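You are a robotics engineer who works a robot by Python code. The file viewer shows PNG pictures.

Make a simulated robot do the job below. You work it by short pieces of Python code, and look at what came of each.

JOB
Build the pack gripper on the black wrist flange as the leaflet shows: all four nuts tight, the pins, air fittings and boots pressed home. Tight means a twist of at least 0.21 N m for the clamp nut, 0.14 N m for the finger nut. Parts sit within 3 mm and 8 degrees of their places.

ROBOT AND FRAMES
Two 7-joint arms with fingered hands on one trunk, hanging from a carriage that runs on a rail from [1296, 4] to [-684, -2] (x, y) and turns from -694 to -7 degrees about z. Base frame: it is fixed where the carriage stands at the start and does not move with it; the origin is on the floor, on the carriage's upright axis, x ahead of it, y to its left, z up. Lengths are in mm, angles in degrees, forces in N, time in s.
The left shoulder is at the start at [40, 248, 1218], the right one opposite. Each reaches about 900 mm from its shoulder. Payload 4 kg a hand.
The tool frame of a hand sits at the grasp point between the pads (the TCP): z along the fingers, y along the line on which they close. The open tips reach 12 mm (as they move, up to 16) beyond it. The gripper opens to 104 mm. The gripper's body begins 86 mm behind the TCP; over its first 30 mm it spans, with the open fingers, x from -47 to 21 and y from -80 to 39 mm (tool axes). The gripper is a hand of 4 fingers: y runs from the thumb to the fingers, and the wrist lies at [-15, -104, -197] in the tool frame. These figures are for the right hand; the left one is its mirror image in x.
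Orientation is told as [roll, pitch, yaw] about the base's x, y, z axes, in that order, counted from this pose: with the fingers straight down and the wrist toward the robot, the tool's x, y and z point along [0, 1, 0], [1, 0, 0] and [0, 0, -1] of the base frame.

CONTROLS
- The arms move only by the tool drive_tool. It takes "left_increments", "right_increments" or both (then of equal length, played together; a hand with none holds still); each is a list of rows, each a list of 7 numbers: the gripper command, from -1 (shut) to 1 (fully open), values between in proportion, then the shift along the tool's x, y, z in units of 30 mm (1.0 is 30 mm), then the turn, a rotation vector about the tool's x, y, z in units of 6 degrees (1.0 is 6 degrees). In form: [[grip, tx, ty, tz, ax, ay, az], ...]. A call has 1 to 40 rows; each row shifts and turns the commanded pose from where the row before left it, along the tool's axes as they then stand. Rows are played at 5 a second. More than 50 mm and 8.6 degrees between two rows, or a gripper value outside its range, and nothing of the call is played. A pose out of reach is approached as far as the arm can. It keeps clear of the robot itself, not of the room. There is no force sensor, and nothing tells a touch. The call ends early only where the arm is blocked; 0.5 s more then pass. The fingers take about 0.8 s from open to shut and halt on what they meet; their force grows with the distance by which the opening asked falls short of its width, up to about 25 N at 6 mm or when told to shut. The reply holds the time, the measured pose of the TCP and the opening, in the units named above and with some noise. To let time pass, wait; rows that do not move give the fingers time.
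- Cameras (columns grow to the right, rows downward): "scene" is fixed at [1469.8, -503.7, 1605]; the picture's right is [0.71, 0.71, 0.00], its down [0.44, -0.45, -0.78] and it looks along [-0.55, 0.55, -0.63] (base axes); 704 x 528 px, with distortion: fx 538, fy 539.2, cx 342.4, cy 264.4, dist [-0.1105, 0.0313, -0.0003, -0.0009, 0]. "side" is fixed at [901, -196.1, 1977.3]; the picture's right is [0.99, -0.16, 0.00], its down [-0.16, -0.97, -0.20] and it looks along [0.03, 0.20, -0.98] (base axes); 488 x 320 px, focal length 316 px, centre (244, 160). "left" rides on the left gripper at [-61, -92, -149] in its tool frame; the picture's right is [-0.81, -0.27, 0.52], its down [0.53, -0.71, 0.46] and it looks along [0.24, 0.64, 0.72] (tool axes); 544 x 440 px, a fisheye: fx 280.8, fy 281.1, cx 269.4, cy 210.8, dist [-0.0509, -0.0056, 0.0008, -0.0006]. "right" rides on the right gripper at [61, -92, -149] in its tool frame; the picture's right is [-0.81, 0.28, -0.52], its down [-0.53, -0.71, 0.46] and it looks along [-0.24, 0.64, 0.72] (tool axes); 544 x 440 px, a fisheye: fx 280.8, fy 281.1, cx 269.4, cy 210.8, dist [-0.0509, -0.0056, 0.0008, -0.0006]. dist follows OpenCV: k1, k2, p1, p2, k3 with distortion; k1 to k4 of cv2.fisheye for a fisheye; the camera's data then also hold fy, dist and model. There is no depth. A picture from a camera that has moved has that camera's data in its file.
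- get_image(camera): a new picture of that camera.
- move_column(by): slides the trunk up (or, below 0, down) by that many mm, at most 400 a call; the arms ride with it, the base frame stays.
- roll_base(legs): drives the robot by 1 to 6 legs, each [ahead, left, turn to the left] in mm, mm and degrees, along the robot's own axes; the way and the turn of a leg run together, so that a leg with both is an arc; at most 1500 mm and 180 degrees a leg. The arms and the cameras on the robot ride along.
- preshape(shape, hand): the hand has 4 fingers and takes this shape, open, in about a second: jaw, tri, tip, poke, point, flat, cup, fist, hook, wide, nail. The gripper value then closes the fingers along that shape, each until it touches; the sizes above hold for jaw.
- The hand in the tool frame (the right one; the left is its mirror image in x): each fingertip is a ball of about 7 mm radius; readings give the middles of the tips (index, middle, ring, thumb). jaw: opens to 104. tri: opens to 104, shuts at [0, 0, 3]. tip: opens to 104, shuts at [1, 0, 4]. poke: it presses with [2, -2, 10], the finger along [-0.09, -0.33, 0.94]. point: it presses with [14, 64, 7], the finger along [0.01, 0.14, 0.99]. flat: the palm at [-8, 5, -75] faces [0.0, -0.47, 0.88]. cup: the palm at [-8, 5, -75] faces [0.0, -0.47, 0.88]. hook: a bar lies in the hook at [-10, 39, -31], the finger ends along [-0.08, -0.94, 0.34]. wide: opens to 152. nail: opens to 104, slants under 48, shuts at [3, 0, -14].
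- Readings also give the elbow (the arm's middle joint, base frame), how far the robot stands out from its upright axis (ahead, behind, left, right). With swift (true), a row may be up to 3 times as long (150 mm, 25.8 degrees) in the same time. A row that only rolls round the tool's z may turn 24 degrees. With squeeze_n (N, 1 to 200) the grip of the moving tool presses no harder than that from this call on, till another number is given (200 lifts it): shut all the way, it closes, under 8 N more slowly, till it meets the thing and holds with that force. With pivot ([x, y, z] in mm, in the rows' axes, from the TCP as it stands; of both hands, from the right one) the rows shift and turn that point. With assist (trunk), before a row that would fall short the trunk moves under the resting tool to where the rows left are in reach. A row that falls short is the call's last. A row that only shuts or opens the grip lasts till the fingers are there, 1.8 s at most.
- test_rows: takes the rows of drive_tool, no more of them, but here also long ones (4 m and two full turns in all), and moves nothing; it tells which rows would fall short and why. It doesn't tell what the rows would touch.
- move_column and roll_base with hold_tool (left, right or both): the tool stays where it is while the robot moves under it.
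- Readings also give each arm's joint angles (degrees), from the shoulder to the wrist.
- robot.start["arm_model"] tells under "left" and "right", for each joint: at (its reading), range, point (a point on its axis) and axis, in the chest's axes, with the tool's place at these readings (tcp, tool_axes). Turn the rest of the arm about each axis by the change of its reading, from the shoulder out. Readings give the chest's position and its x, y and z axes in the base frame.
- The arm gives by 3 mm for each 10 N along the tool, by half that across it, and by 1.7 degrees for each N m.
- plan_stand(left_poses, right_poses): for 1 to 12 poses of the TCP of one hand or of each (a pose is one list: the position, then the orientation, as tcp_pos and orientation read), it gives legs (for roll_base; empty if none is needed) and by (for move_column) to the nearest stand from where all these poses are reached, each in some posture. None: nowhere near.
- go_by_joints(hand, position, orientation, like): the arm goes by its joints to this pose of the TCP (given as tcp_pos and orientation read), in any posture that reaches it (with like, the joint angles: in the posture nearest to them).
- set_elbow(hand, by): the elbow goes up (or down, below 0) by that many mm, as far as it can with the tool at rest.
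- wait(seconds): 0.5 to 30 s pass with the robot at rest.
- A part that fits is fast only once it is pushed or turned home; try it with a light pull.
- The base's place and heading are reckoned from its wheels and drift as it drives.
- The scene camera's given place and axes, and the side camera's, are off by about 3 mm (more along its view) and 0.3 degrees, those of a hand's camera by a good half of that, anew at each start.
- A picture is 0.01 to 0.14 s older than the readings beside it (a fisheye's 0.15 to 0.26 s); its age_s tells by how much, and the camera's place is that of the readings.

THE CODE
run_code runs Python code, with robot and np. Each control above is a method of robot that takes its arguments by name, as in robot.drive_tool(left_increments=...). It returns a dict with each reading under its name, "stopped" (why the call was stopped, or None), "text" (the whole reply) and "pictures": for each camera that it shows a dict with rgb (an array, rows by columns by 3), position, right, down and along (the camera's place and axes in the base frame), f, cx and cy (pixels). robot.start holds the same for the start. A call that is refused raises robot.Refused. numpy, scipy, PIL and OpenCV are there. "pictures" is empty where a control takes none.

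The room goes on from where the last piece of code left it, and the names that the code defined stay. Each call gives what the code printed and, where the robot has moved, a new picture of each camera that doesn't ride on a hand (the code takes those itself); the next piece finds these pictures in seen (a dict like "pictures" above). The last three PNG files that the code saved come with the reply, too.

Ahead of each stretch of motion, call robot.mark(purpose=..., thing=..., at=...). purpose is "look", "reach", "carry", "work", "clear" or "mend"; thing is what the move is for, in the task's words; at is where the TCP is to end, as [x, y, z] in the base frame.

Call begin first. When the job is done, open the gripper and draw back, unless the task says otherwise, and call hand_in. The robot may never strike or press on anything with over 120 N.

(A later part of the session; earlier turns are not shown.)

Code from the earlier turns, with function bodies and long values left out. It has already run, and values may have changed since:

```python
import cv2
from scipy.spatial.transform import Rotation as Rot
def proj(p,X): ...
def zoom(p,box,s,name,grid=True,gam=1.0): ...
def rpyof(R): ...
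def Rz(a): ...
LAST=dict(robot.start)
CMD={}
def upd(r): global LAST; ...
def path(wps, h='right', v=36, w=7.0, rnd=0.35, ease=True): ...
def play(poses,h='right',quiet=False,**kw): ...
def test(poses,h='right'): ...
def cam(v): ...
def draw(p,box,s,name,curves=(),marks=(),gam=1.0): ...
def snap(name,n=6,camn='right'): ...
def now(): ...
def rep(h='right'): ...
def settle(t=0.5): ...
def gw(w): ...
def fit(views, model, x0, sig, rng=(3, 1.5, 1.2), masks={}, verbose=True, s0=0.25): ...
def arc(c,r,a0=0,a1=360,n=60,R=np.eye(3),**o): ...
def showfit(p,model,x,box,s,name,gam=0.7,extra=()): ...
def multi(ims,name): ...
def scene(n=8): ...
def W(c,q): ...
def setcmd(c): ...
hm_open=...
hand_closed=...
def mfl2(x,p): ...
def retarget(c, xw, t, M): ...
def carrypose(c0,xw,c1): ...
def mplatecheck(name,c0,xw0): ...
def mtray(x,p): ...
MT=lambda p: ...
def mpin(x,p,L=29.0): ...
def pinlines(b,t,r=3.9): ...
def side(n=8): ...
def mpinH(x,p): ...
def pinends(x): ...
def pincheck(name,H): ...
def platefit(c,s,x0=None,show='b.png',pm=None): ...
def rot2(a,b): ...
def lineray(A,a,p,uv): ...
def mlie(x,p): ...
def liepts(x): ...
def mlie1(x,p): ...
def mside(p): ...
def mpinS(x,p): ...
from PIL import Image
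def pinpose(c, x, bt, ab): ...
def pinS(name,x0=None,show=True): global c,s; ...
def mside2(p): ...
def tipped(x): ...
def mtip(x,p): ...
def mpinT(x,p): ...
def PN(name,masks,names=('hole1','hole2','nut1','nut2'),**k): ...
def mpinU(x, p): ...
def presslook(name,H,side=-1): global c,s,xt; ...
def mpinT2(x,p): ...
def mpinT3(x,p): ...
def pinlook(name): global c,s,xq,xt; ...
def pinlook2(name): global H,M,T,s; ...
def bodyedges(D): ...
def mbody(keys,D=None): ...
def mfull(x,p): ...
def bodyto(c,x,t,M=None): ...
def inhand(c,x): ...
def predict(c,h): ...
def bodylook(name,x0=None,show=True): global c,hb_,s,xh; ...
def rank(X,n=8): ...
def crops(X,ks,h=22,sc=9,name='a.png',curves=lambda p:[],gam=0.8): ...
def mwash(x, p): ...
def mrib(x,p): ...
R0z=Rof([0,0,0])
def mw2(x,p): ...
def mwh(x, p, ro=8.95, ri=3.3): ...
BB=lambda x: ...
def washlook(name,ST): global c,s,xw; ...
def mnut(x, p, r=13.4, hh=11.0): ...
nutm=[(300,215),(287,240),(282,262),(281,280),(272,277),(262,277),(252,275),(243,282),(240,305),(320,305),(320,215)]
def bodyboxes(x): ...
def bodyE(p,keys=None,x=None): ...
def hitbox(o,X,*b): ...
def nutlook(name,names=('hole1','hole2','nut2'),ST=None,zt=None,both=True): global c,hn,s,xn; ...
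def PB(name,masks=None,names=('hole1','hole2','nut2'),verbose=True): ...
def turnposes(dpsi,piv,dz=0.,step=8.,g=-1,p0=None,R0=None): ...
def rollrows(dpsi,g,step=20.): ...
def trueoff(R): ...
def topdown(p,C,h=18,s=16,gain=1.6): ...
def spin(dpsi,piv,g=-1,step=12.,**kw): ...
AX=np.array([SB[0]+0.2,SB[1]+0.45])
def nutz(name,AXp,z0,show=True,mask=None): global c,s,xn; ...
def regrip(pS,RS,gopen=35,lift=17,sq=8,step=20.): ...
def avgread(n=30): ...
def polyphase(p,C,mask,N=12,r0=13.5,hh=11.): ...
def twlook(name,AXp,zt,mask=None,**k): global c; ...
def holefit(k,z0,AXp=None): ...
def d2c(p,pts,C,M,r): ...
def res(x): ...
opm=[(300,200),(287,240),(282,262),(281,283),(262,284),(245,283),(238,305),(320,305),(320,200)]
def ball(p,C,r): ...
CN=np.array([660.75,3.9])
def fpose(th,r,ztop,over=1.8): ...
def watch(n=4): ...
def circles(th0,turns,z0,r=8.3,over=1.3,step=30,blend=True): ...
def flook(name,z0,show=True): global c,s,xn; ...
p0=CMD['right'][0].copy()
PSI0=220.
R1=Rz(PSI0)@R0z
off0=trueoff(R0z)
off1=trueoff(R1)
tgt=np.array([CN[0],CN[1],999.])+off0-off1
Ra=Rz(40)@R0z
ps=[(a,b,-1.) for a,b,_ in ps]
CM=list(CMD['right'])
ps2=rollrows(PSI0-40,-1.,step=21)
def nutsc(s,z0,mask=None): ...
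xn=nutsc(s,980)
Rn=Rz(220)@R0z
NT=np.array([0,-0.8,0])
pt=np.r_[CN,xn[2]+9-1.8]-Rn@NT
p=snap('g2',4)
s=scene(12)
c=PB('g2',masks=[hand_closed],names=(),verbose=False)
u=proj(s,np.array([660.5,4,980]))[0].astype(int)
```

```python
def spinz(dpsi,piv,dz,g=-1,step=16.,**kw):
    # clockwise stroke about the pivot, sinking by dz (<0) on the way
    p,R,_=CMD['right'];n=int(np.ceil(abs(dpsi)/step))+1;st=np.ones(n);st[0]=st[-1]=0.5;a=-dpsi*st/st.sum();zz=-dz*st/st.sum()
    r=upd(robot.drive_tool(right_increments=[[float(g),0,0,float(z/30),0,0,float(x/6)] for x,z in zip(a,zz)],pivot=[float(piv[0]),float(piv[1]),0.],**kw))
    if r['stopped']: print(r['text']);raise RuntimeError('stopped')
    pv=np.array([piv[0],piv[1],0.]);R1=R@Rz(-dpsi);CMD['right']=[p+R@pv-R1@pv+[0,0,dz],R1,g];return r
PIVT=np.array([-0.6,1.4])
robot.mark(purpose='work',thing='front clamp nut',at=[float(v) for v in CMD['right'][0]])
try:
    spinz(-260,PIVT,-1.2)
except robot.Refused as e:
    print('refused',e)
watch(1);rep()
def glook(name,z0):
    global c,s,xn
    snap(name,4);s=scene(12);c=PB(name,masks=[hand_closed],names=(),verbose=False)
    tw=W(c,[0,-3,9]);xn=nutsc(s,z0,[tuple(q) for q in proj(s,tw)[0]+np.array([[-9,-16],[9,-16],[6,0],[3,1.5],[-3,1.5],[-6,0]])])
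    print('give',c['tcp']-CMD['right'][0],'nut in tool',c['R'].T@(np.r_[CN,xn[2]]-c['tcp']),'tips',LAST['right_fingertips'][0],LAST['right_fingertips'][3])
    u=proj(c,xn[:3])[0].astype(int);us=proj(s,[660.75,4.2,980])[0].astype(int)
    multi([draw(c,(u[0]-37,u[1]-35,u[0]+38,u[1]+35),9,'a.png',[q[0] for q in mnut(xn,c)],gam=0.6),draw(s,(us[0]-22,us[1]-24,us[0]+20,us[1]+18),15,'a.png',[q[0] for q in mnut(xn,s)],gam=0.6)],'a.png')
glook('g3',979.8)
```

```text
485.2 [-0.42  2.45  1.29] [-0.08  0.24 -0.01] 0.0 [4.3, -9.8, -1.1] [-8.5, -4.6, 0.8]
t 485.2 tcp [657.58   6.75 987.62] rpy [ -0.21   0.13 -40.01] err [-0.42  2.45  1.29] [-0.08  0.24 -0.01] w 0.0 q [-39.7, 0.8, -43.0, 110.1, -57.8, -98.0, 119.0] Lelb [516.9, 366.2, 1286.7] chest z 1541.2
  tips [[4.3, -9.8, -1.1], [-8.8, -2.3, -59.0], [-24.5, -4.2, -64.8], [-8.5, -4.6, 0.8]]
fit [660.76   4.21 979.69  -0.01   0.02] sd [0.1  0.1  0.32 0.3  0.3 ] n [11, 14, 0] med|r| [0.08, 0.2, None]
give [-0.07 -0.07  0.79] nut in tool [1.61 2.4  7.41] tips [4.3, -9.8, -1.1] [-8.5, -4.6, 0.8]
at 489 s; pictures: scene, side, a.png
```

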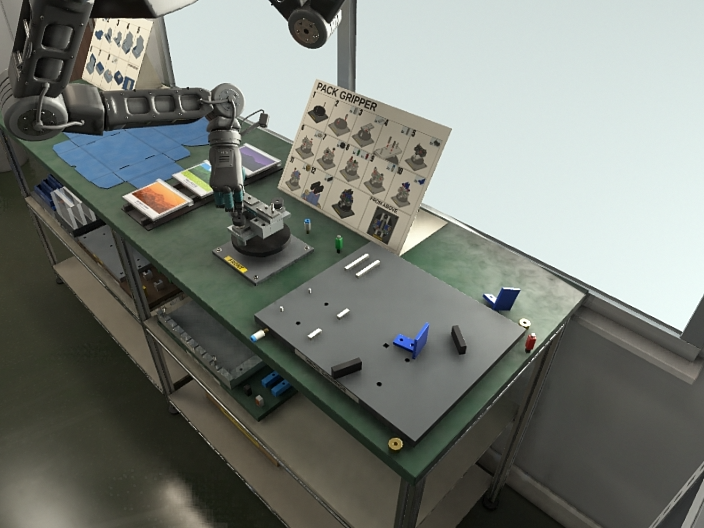

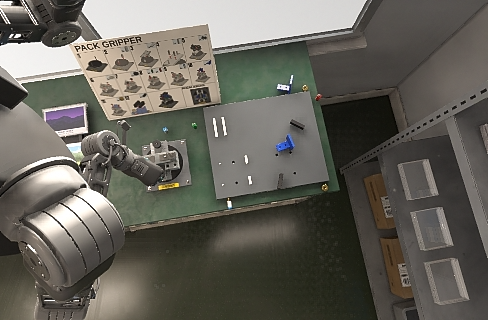

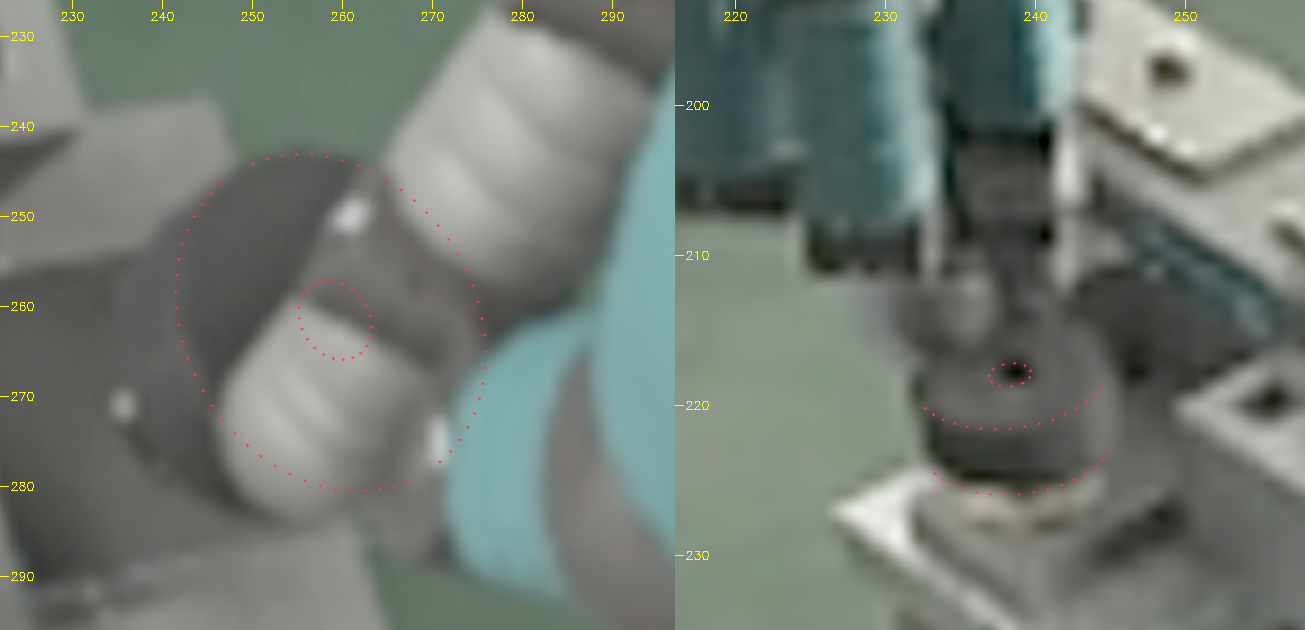

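```python
Ra=(Rz(220)@R0z)[:2,:2];Rb=(Rz(-40)@R0z)[:2,:2];a=np.array([0.16,-0.97]);b=np.array([1.61,2.4])
q=np.linalg.solve(Ra-Rb,Ra@a-Rb@b);print('true pivot was',q)
PIV2=PIVT-q+a;print(PIV2)
def prow(g,dz,dpsi): return [float(g),0,0,float(-dz/30),0,0,float(-dpsi/6)]
def prows(L,piv,**kw):
    p,R,_=CMD['right'];r=upd(robot.drive_tool(right_increments=[prow(*x) for x in L],pivot=[float(piv[0]),float(piv[1]),0.],**kw))
    if r['stopped']: print(r['text']);raise RuntimeError('stopped')
    pv=np.array([piv[0],piv[1],0.]);R1=R@Rz(-sum(x[2] for x in L));CMD['right']=[p+R@pv-R1@pv+[0,0,sum(x[1] for x in L)],R1,L[-1][0]];return r
def backrows(dpsi,zend,g0,g1,lift=7):
    z0=CMD['right'][0][2];n=int(np.ceil((dpsi-14)/21))+1;st=np.ones(n);st[0]=st[-1]=0.5;aa=(dpsi-14)*st/st.sum()
    dn=z0+lift-zend
    return [(g0,lift*0.5,0),(g0,lift*0.5,7)]+[(g0 if i<n//2 else g1,0,x) for i,x in enumerate(aa)]+[(g1,-dn*0.35,7),(g1,-dn*0.45,0),(g1,-dn*0.2,0)]
GG=gw(4)
robot.mark(purpose='work',thing='front clamp nut',at=[660.,3.4,987.4])
prows(backrows(260,987.4,gw(14),GG,lift=9),PIVT,squeeze_n=4);watch(1)
spinz(-260,PIV2,-0.9,g=GG);watch(1)
glook('g4',979.1)
```

```text
true pivot was [-0.53  1.32]
[ 0.09 -0.89]
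493.4 [1.92 1.72 4.13] [-0.13 -0.1   0.18] 0.9 [1.0, 9.6, 4.4] [-0.2, -8.8, 3.2]
498.1 [1.51 2.47 1.82] [0.08 0.25 0.31] 4.4 [1.8, 1.2, 1.8] [-2.8, -11.6, 3.4]
fit [660.76   4.21 979.24  -0.     0.02] sd [0.1 0.1 0.3 0.3 0.3] n [12, 14, 0] med|r| [0.09, 0.12, None]
give [1.16 0.85 1.47] nut in tool [-1.35 -1.31  8.74] tips [1.8, 1.2, 1.8] [-2.8, -11.6, 3.4]
at 498 s; pictures: scene, side, a.png
```

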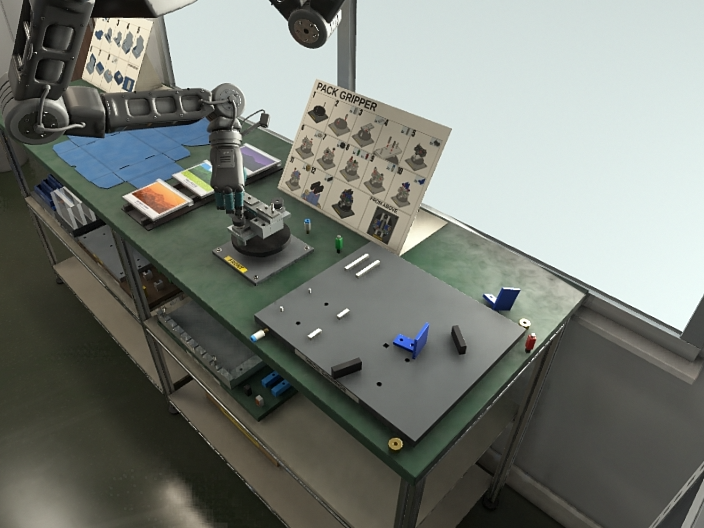

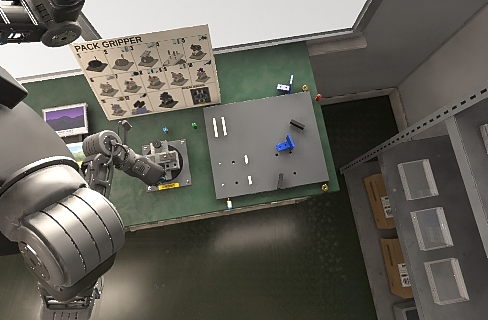

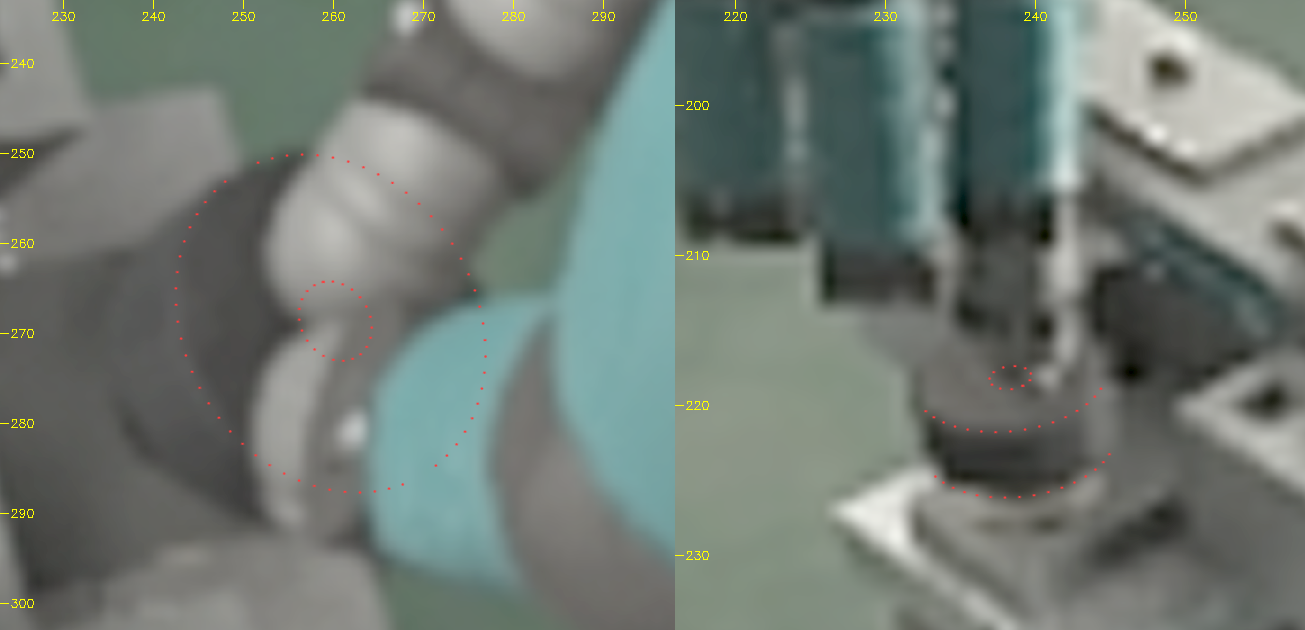

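```python
robot.mark(purpose='work',thing='front clamp nut',at=[660.,3.4,986.])
for zs in (986.9,986.2):
    prows(backrows(260,zs,gw(11),GG,lift=7),PIV2,squeeze_n=4);print(LAST['right_fingertips'][0],LAST['right_fingertips'][3],now()[0]-CMD['right'][0])
    spinz(-260,PIV2,-0.9,g=GG);print(LAST['right_fingertips'][0],LAST['right_fingertips'][3],now()[0]-CMD['right'][0])
watch(1);glook('g5',977.9)
```

```text
[2.1, 6.6, 3.8] [-0.1, -9.3, 3.3] [1.22 0.63 4.43]
[0.7, 9.0, 4.1] [-0.9, -8.5, 1.8] [1.28 0.77 3.7 ]
[1.4, 9.8, 4.0] [-0.2, -8.2, 3.7] [0.41 1.75 4.73]
[1.4, 5.3, 2.7] [-4.3, -7.4, 2.4] [2.91 1.59 3.58]
515.3 [2.9  1.56 3.57] [-0.08 -0.4   0.47] 3.9 [1.4, 5.3, 2.7] [-4.3, -7.4, 2.4]
fit [660.75   4.21 978.44   0.     0.  ] sd [0.1  0.1  0.32 0.3  0.3 ] n [12, 14, 1] med|r| [0.4, 0.08, 0.62]
give [3.24 0.02 3.25] nut in tool [-2.07 -3.55 10.09] tips [1.4, 5.3, 2.7] [-4.3, -7.4, 2.4]
at 515 s; pictures: scene, side, a.png
```

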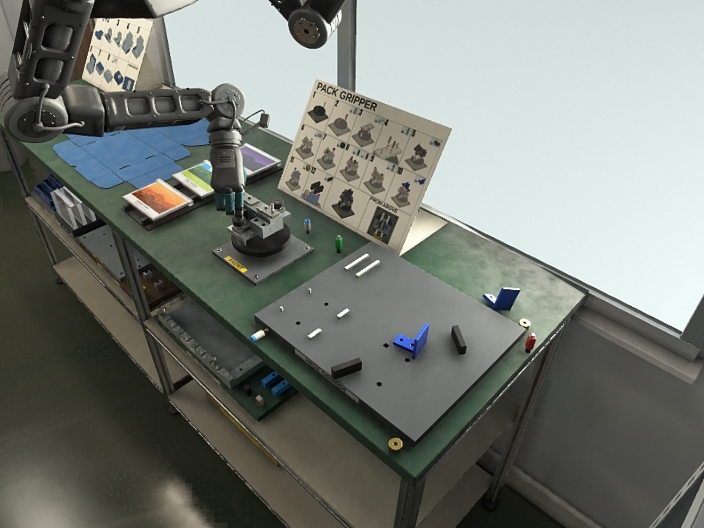

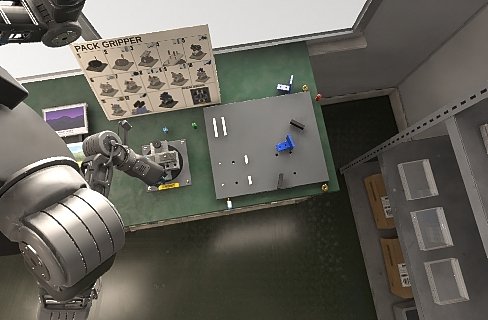

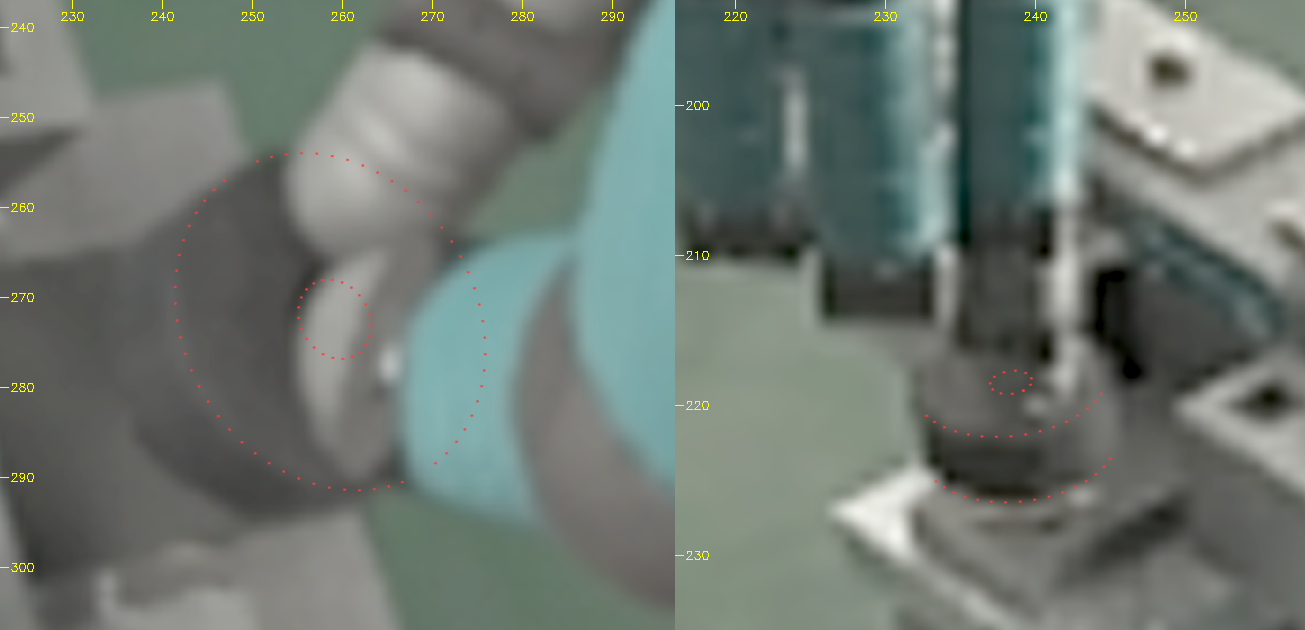

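```python
def mnut2(x,p,r=13.3,hh=11.):
    t=np.array(x[:3]);v=p['position']-t;az=np.degrees(np.arctan2(v[1],v[0]))
    return [arc(t,r,az+95,az+265,40,thr=2.5),arc(t,r,az-80,az+80,40,pol=-1,thr=1.0),arc(t-[0,0,hh],r,az-80,az+80,40,pol=1,thr=1.5)]
fm={'g3':[(246,262),(256,255),(263,238),(300,220),(300,300),(262,290),(246,284)],'g4':[(250,262),(256,248),(262,238),(300,220),(300,300),(250,296)],'g5':[(252,258),(256,246),(262,238),(300,220),(300,300),(262,293),(253,284)]}
ims=[]
for k,z in (('g3',979.7),('g4',979.2),('g5',978.4)):
    cc=cam(k);x=fit([cc],mnut2,[CN[0],CN[1],z],[.3,.3,1.5],masks={0:[fm[k]]},rng=(2.5,1.5,1.2))
    q=dict(cc);q['rgb']=np.clip((cc['rgb'].astype(float)-15)*3.5,0,255).astype(np.uint8)
    ims.append(showfit(q,mnut2,x,(228,238,282,302),8,'a.png',0.8))
multi(ims,'a.png')
```

```text
fit [661.01   4.02 980.05] sd [0.17 0.26 0.51] n [9, 0, 13] med|r| [0.14, None, 0.21]
fit [661.07   4.17 977.  ] sd [0.17 0.27 0.5 ] n [4, 15, 20] med|r| [0.25, 0.21, 0.25]
fit [661.16   4.15 976.85] sd [0.14 0.26 0.51] n [4, 24, 24] med|r| [0.31, 0.28, 0.41]
at 515 s; pictures: a.png
```

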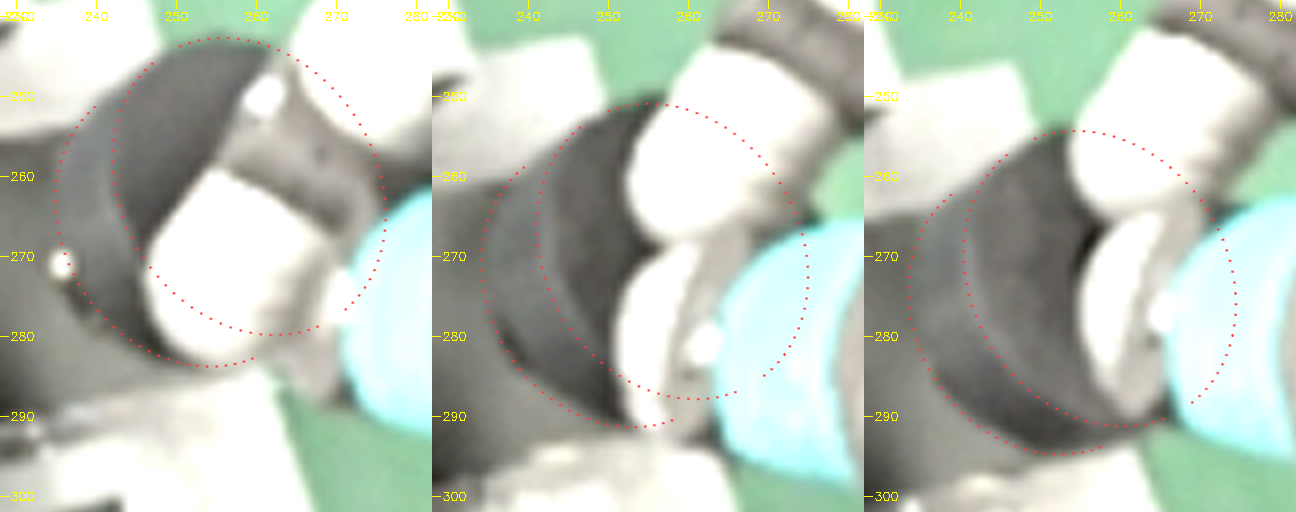

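```python
GG=gw(6)
L=backrows(260,986.0,gw(12),GG,lift=9)
robot.mark(purpose='work',thing='front clamp nut',at=[660.,3.4,986.])
prows(L[:-3],PIV2,squeeze_n=4);settle();s=scene(16);xn=nutsc(s,978);p=snap('g6',6);c=PB('g6',masks=[hand_closed],names=())
print('cmd',CMD['right'][0],'true',c['tcp'],'nut in tool',c['R'].T@(np.r_[CN,xn[2]]-c['tcp']),LAST['right_fingertips'])
u=proj(c,xn[:3])[0].astype(int);us=proj(s,[660.75,4.2,980])[0].astype(int)
multi([draw(c,(u[0]-37,u[1]-35,u[0]+38,u[1]+35),9,'a.png',[q[0] for q in mnut(xn,c)],gam=0.6),draw(s,(us[0]-22,us[1]-24,us[0]+20,us[1]+18),15,'a.png',[q[0] for q in mnut(xn,s)],gam=0.6)],'a.png')
xr=fit([s],mnut,[AX[0],AX[1],976.1,0,0],[.3,.3,1.5,.3,.3],rng=(3,2,1.2))
```

```text
fit [660.76   4.21 978.51   0.01   0.02] sd [0.1  0.1  0.26 0.3  0.3 ] n [12, 14, 12] med|r| [0.09, 0.08, 0.13]
g6 dv [-1.25 -2.69 -1.44 -0.06  0.11  0.04] sd [0.11 0.07 0.2 ] edges 304 0.21 pts {} tcp [660.25   3.12 991.28] rpy [   0.16   -0.12 -146.98]
cmd [660.08   3.48 994.3 ] true [660.25   3.12 991.28] nut in tool [-0.42 -0.87 12.76] [[0.4, 9.5, 3.1], [-9.0, -4.5, -47.0], [-25.1, -7.3, -55.8], [-0.3, -11.2, 3.2]]
fit [660.48 108.11 976.53   0.02   0.03] sd [0.3  0.29 0.44 0.3  0.3 ] n [9, 13, 11] med|r| [0.13, 0.6, 0.55]
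at 519 s; pictures: scene, side, a.png
```

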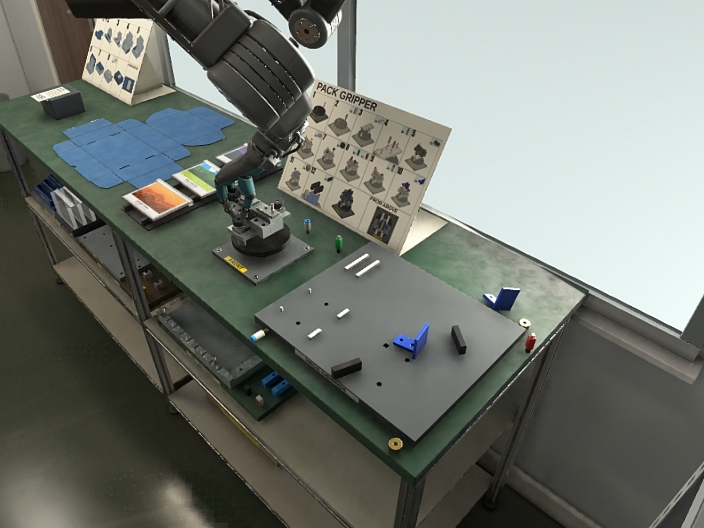

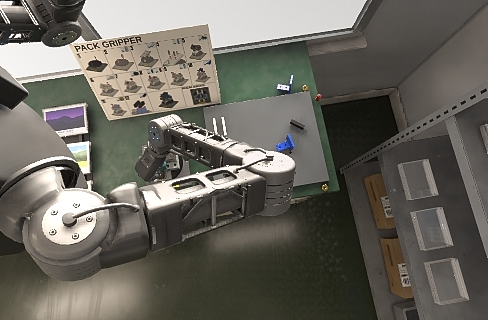

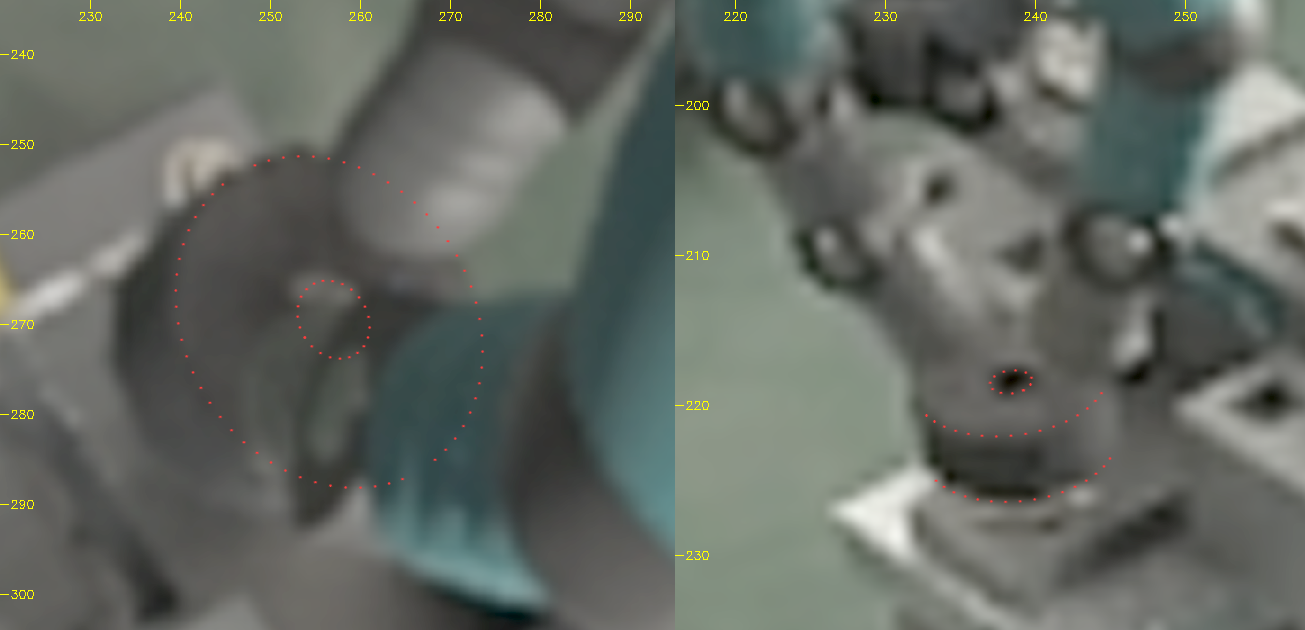

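```python
rep();print(CMD['right'][0],rpyof(CMD['right'][1]));print(L)
```

```text
t 519.5 tcp [661.5    5.81 992.72] rpy [   0.17   -0.   -147.02] err [ 1.42  2.33 -1.58] [-0.14 -0.09 -0.02] w 9.5 q [62.0, 28.5, -125.4, 110.9, 86.8, -55.7, -95.7] Lelb [518.9, 368.5, 1284.7] chest z 1539.0
  tips [[0.4, 9.5, 3.1], [-9.0, -4.5, -47.0], [-25.1, -7.3, -55.8], [-0.3, -11.2, 3.2]]
[660.08   3.48 994.3 ] [   0.    0. -147.]
[(-0.7692307692307692, 4.5, 0), (-0.7692307692307692, 4.5, 7), (-0.7692307692307692, 0, np.float64(10.25)), (-0.7692307692307692, 0, np.float64(20.5)), (-0.7692307692307692, 0, np.float64(20.5)), (-0.7692307692307692, 0, np.float64(20.5)), (-0.7692307692307692, 0, np.float64(20.5)), (-0.7692307692307692, 0, np.float64(20.5)), (-0.8846153846153846, 0, np.float64(20.5)), (-0.8846153846153846, 0, np.float64(20.5)), (-0.8846153846153846, 0, np.float64(20.5)), (-0.8846153846153846, 0, np.float64(20.5)), (-0.8846153846153846, 0, np.float64(20.5)), (-0.8846153846153846, 0, np.float64(20.5)), (-0.8846153846153846, 0, np.float64(10.25)), (-0.8846153846153846, np.float64(-2.905000000000024), 7), (-0.8846153846153846, np.float64(-3.735000000000031), 0), (-0.8846153846153846, np.float64(-1.6600000000000137), 0)]
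at 519 s; pictures: none, as the robot has not moved
```

```python
import re,json
def ctlz():
    zs=[]
    for d in np.arange(0,1,0.2):
        t=robot.test_rows(right_increments=[[CMD['right'][2],0,0,float(d/30),0,0,0]])['text']
        m=json.loads(re.search(r'right fingertips.*?: (\[\[.*?\]\])',t).group(1));zs.append(np.array(m)+np.array(CMD['right'][1][:,2])*-d)
    z=np.mean(zs,0)-np.array(LAST['right_fingertips'])@CMD['right'][1].T;return z.mean(0)
print(ctlz(),CMD['right'][0],now()[0])
```

```text
[661.3    5.03 991.88] [660.08   3.48 994.3 ] [661.5    5.81 992.72]
at 519 s; pictures: scene, side
```

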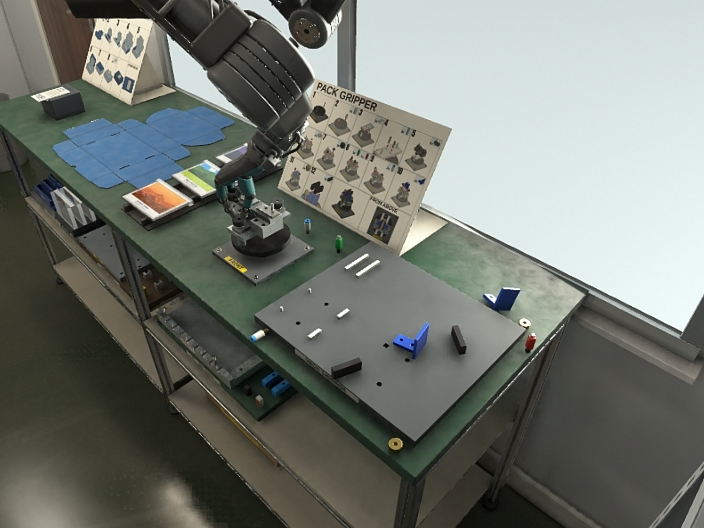

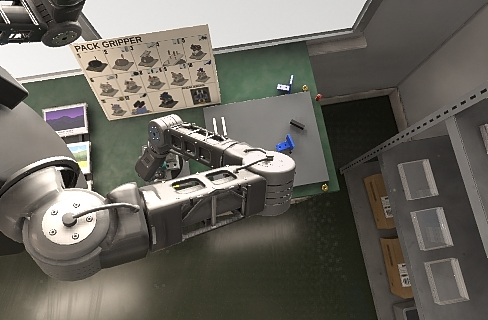

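```python
CMD['right'][0]=np.array(c['tcp'])
GG=gw(6)
prows([(GG,-2.3,7),(GG,-1.5,0)],PIV2,squeeze_n=4);settle()
print('start: read-ctl',now()[0]-ctlz(),LAST['right_fingertips'][0],LAST['right_fingertips'][3])
spinz(-260,PIV2,-0.9,g=GG);settle()
k=ctlz();print('end: read-ctl',now()[0]-k,'ctl',k,LAST['right_fingertips'][0],LAST['right_fingertips'][3])
glook('g7',977.8)
```

```text
start: read-ctl [ 0.51 -0.7   1.65] [1.1, 9.0, 3.8] [-0.3, -11.2, 3.2]
end: read-ctl [0.1  0.11 4.17] ctl [663.01   5.17 986.4 ] [0.4, 9.6, 3.8] [1.3, -10.2, 1.6]
fit [660.75   4.2  978.12   0.01   0.01] sd [0.1  0.1  0.32 0.3  0.3 ] n [13, 14, 0] med|r| [0.22, 0.08, None]
give [ 3.04 -0.56  2.48] nut in tool [-1.31 -4.1  10.92] tips [0.4, 9.6, 3.8] [1.3, -10.2, 1.6]
at 525 s; pictures: scene, side, a.png
```

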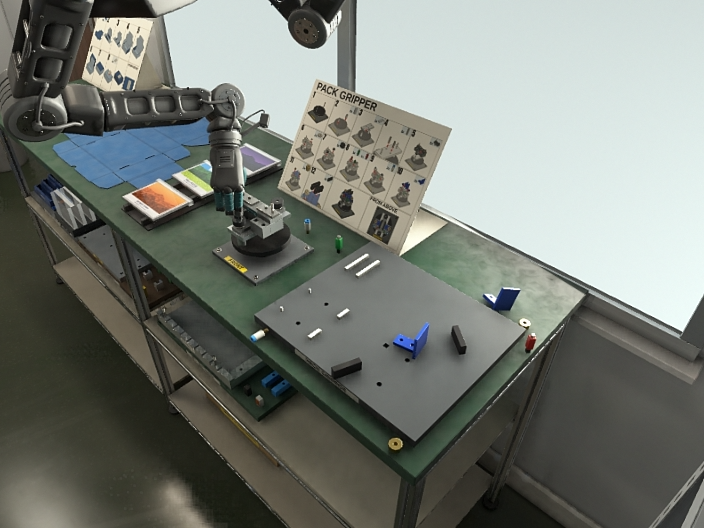

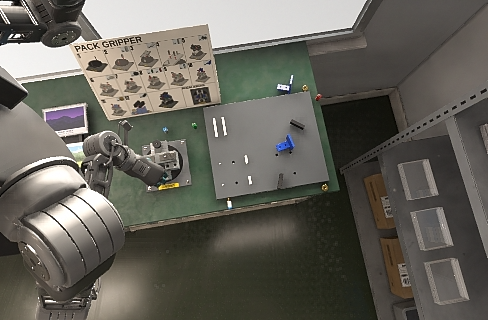

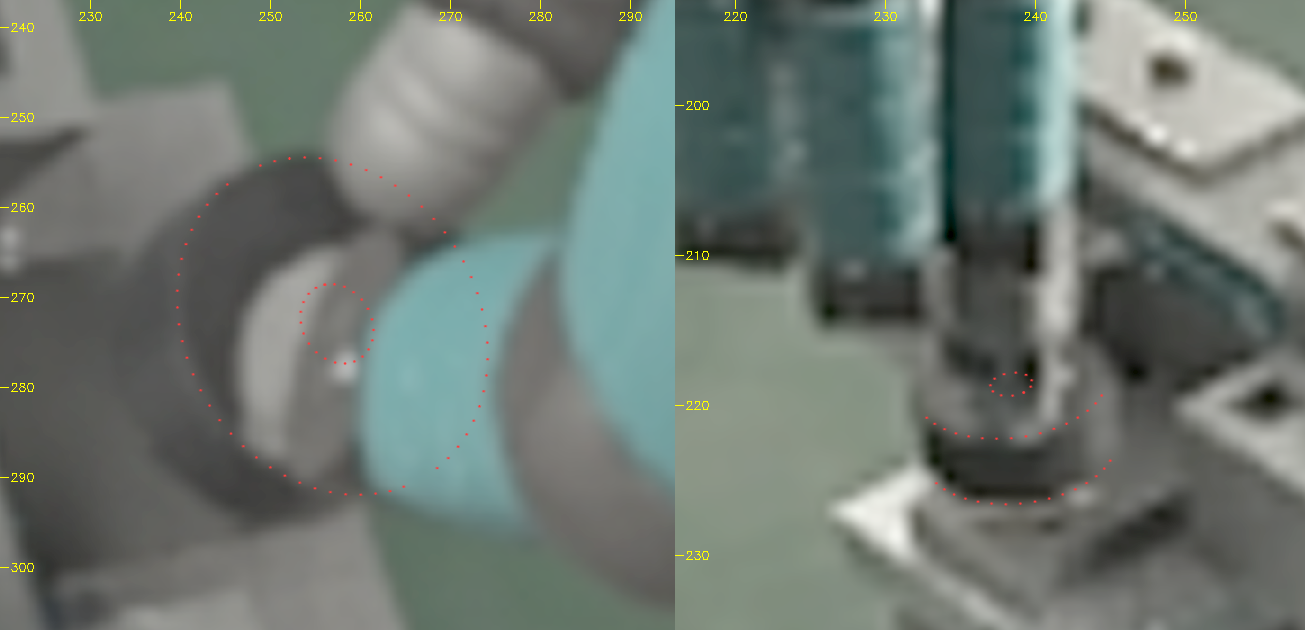

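```python
GG=gw(3);PIV3=PIV2+[-0.3,1.8]
def back(piv,lift=12,dpsi=260,g0=gw(10),g1=None):
    g1=GG if g1 is None else g1
    L=backrows(dpsi,0,g0,g1,lift=lift)[:-3];prows(L,piv,squeeze_n=4);settle()
def fwd(ztop,piv,over=3.0,dpsi=-260,ny=1.3,step=13.):
    k=ctlz();R=CMD['right'][1];R1=Rz(7)@R
    want=np.r_[CN,ztop+10.7-over]-R1@np.array([0,ny,0])+[1.05,1.9,0.6];d=R.T@(want-k)/30;d1=R1.T@(want-k)/30
    n=int(np.ceil(abs(dpsi)/step))+1;st=np.ones(n);st[0]=st[-1]=0.5;u=st/st.sum()
    rows=[[GG,d[0],d[1],d[2]*0.45,0,0,-7/6],[GG,0,0,d[2]*0.35,0,0,0],[GG,0,0,d[2]*0.2,0,0,0]]+[[GG,0,0,0.5*x/30,0,0,-dpsi*x/6] for x in u]
    r=upd(robot.drive_tool(right_increments=[[float(v) for v in q] for q in rows],pivot=[float(piv[0]),float(piv[1]),0.]))
    if r['stopped']: print(r['text']);raise RuntimeError('stopped')
    CMD['right']=[want,R1@Rz(-dpsi),GG];settle();k=ctlz();CMD['right'][0]=k
    print('end: read-ctl',now()[0]-k,'ctl',k,'lag',np.degrees(Rot.from_matrix(now()[1]@CMD['right'][1].T).as_rotvec()),LAST['right_fingertips'][0],LAST['right_fingertips'][3])
robot.mark(purpose='work',thing='front clamp nut',at=[660.,3.4,986.])
back(PIV2);s=scene(16);xn=nutsc(s,978);SC={'g8':s}
fwd(xn[2],PIV3)
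glook('g8',977.4)
```

```text
fit [660.76   4.21 978.07   0.     0.03] sd [0.1  0.1  0.25 0.3  0.3 ] n [15, 14, 12] med|r| [0.11, 0.08, 0.08]
end: read-ctl [0.4  1.44 2.72] ctl [662.01   7.51 986.38] lag [-0.02 -0.28  0.26] [1.0, 7.2, 3.3] [-0.4, -10.4, 3.4]
fit [660.75   4.21 978.1    0.01   0.  ] sd [0.1  0.1  0.32 0.3  0.3 ] n [12, 14, 2] med|r| [0.24, 0.08, 1.17]
give [ 1.67 -1.26  2.02] nut in tool [-3.69 -0.8  10.29] tips [1.0, 7.2, 3.3] [-0.4, -10.4, 3.4]
at 536 s; pictures: scene, side, a.png
```

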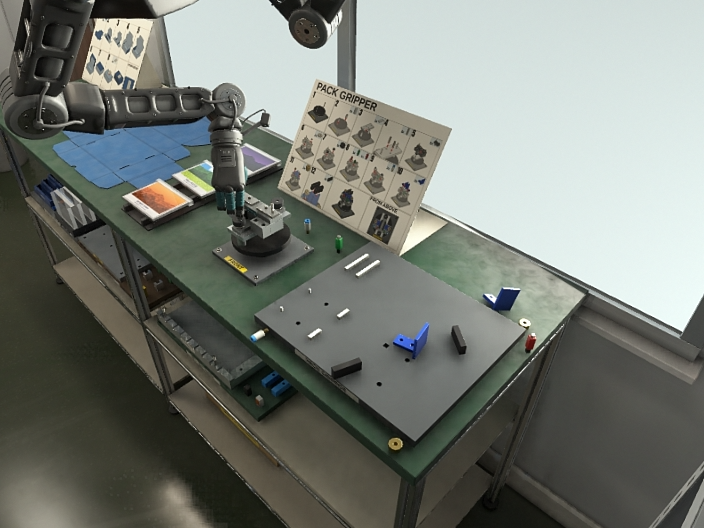

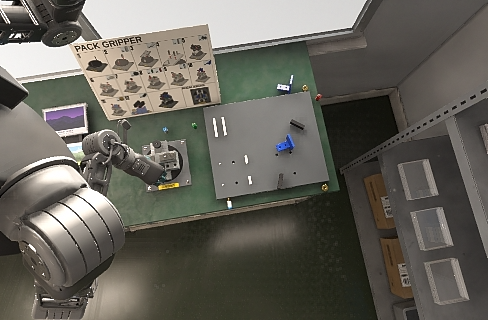

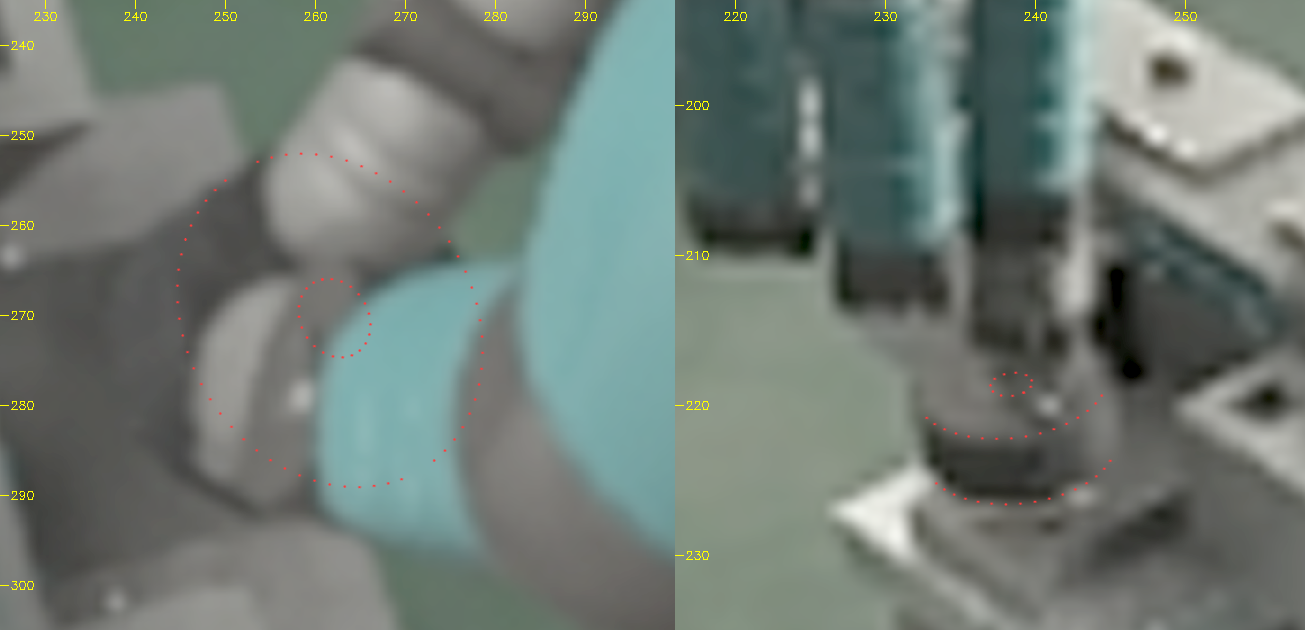

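```python
robot.mark(purpose='reach',thing='front clamp nut',at=[660.7,3.9,996.])
def back2(dpsi,piv,lift=12,g0=gw(30),first=None):
    n=int(np.ceil((dpsi-7)/21))+1;st=np.ones(n);st[0]=st[-1]=0.5;aa=(dpsi-7)*st/st.sum()
    L=([first] if first else [])+[(CMD['right'][2] if not first else first[0],lift*0.5,0),(g0,lift*0.5,7)]+[(g0,0,x) for x in aa]
    prows(L,piv,squeeze_n=6);settle()
back2(235,PIV2)
s=scene(16);xn=nutsc(s,978);p=snap('h0',6);c=PB('h0',masks=[hand_closed,hm_open],names=())
print('ctl',ctlz(),'true',c['tcp'],'nut in tool',c['R'].T@(np.r_[CN,xn[2]]-c['tcp']),LAST['right_fingertips'])
u=proj(c,xn[:3])[0].astype(int);us=proj(s,[660.75,4.2,980])[0].astype(int)
multi([draw(c,(u[0]-37,u[1]-35,u[0]+38,u[1]+35),9,'a.png',[q[0] for q in mnut(xn,c)],gam=0.6),draw(s,(us[0]-22,us[1]-24,us[0]+20,us[1]+18),15,'a.png',[q[0] for q in mnut(xn,s)],gam=0.6)],'a.png')
x2=fit([c],mnut,[CN[0],CN[1],978,0,0],[.2,.2,1.5,.3,.3],masks={0:[opm]},rng=(3,2,1.2))
```

```text
fit [660.76   4.21 978.     0.01   0.03] sd [0.1  0.1  0.26 0.3  0.3 ] n [14, 15, 12] med|r| [0.17, 0.1, 0.06]
h0 dv [-2.78 -1.3  -1.46 -0.05  0.11  0.06] sd [0.12 0.11 0.25] edges 258 0.24 pts {} tcp [658.45   6.2  997.03] rpy [   0.01    0.15 -164.87]
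ctl [659.95   7.7  998.33] true [658.45   6.2  997.03] nut in tool [ 2.82 -1.57 19.04] [[-1.1, 24.0, 3.9], [-8.8, -4.6, -46.9], [-25.3, -7.2, -55.3], [-0.4, -23.0, 3.6]]
fit [660.83   3.96 977.76  -0.     0.09] sd [0.18 0.1  0.32 0.29 0.28] n [19, 27, 18] med|r| [0.28, 0.22, 0.16]
at 539 s; pictures: scene, side, a.png
```

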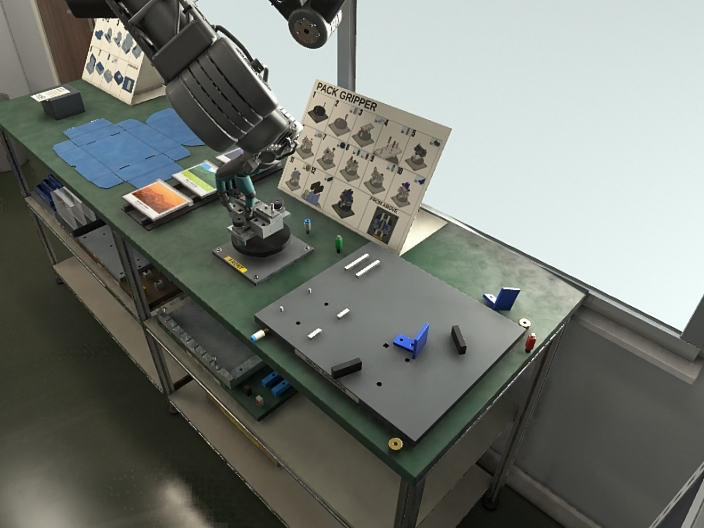

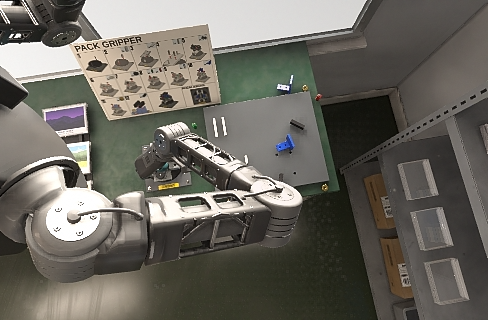

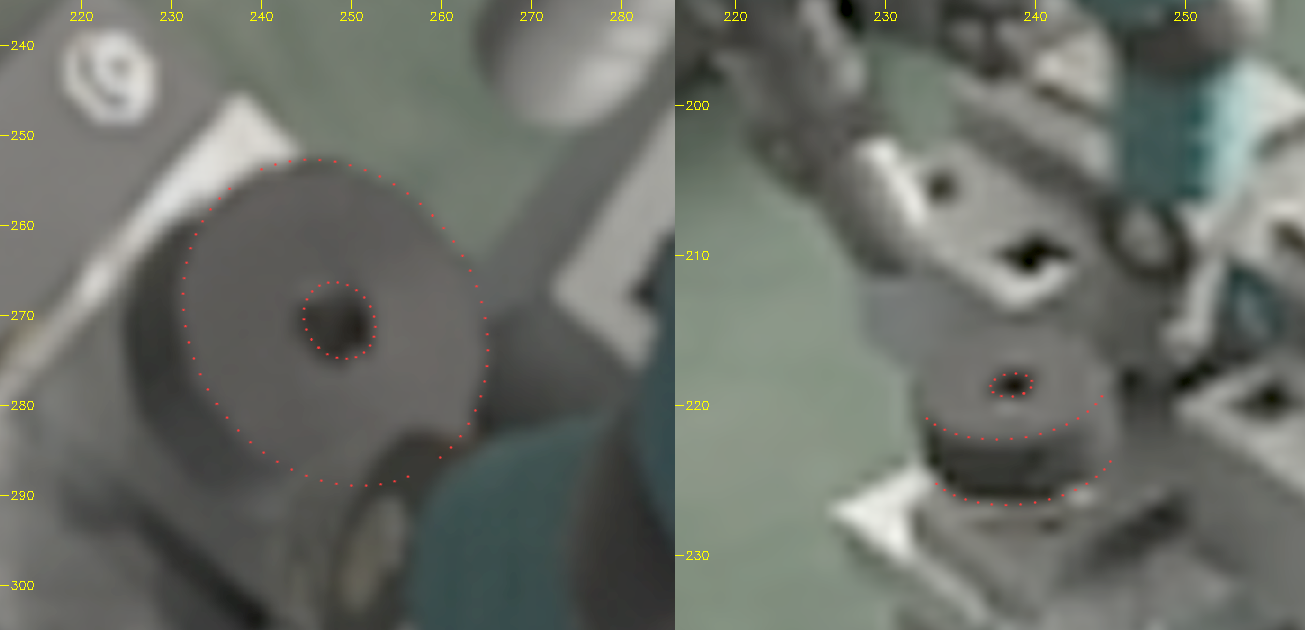

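```python
print(polyphase(c,[CN[0],CN[1],977.9],opm))
setcmd(c);Rg=Rz(195)@R0z;zt=977.9
pt=np.r_[CN,zt+6.7]-Rg@np.array([0,0.3,0])
robot.mark(purpose='work',thing='front clamp nut',at=[float(v) for v in pt])
play([(pt+[0,0,7],Rg,gw(30)),(pt+[0,0,2],Rg,gw(29)),(pt,Rg,gw(27)),(pt,Rg,gw(24)),(pt,Rg,-1.),(pt,Rg,-1.),(pt-[0,0,1.2],Rg,-1.)],squeeze_n=6);settle()
def hlook(name,z0):
    global c,s,xn
    snap(name,5);s=scene(10);c=PB(name,masks=[hand_closed,opm],names=(),verbose=False);k=ctlz()
    x2=fit([c],mnut,[CN[0],CN[1],z0,0,0],[.2,.2,1.5,.3,.3],masks={0:[nutm]},rng=(3,2,1.2),verbose=False);xn=x2
    ph=polyphase(c,[CN[0],CN[1],x2[2]],nutm);psi=rpyof(c['R'])[2]
    print('top',x2[:3],'phase',ph,'psi %.1f'%psi,'read-ctl',now()[0]-k,'nut in tool',c['R'].T@(np.r_[CN,x2[2]]-c['tcp']),'tips',LAST['right_fingertips'][0],LAST['right_fingertips'][3],'w',LAST['right_grip_width'],'lag',np.degrees(Rot.from_matrix(now()[1]@CMD['right'][1].T).as_rotvec()))
    u=proj(c,xn[:3])[0].astype(int);us=proj(s,[660.75,4.2,980])[0].astype(int)
    multi([draw(c,(u[0]-37,u[1]-35,u[0]+38,u[1]+35),9,'a.png',[q[0] for q in mnut(xn,c)],gam=0.6),draw(s,(us[0]-22,us[1]-24,us[0]+20,us[1]+18),15,'a.png',[q[0] for q in mnut(xn,s)],gam=0.6)],'a.png')
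hlook('h1',977.9)
```

```text
(np.float64(5.0), np.float64(0.143))
t 542.0 tcp [660.69   5.77 987.67] rpy [   0.15   -0.27 -164.91] err [-0.35  1.8   4.27] [-0.22  0.22  0.09] w 14.7 q [55.1, 37.3, -118.8, 112.4, 82.1, -50.8, -86.2] Lelb [520.1, 364.5, 1287.1] chest z 1541.1
  tips [[1.4, 13.4, 2.6], [-8.2, -4.5, -55.4], [-24.7, -6.5, -64.5], [-0.2, -11.1, 1.8]]
top [660.78   4.05 978.19] phase (np.float64(5.6), np.float64(0.122)) psi -164.9 read-ctl [-1.36 -0.35  3.13] nut in tool [ 0.51 -0.89  7.91] tips [1.4, 13.4, 2.6] [-0.2, -11.1, 1.8] w 14.7 lag [-0.22  0.23  0.08]
at 542 s; pictures: scene, side, a.png
```

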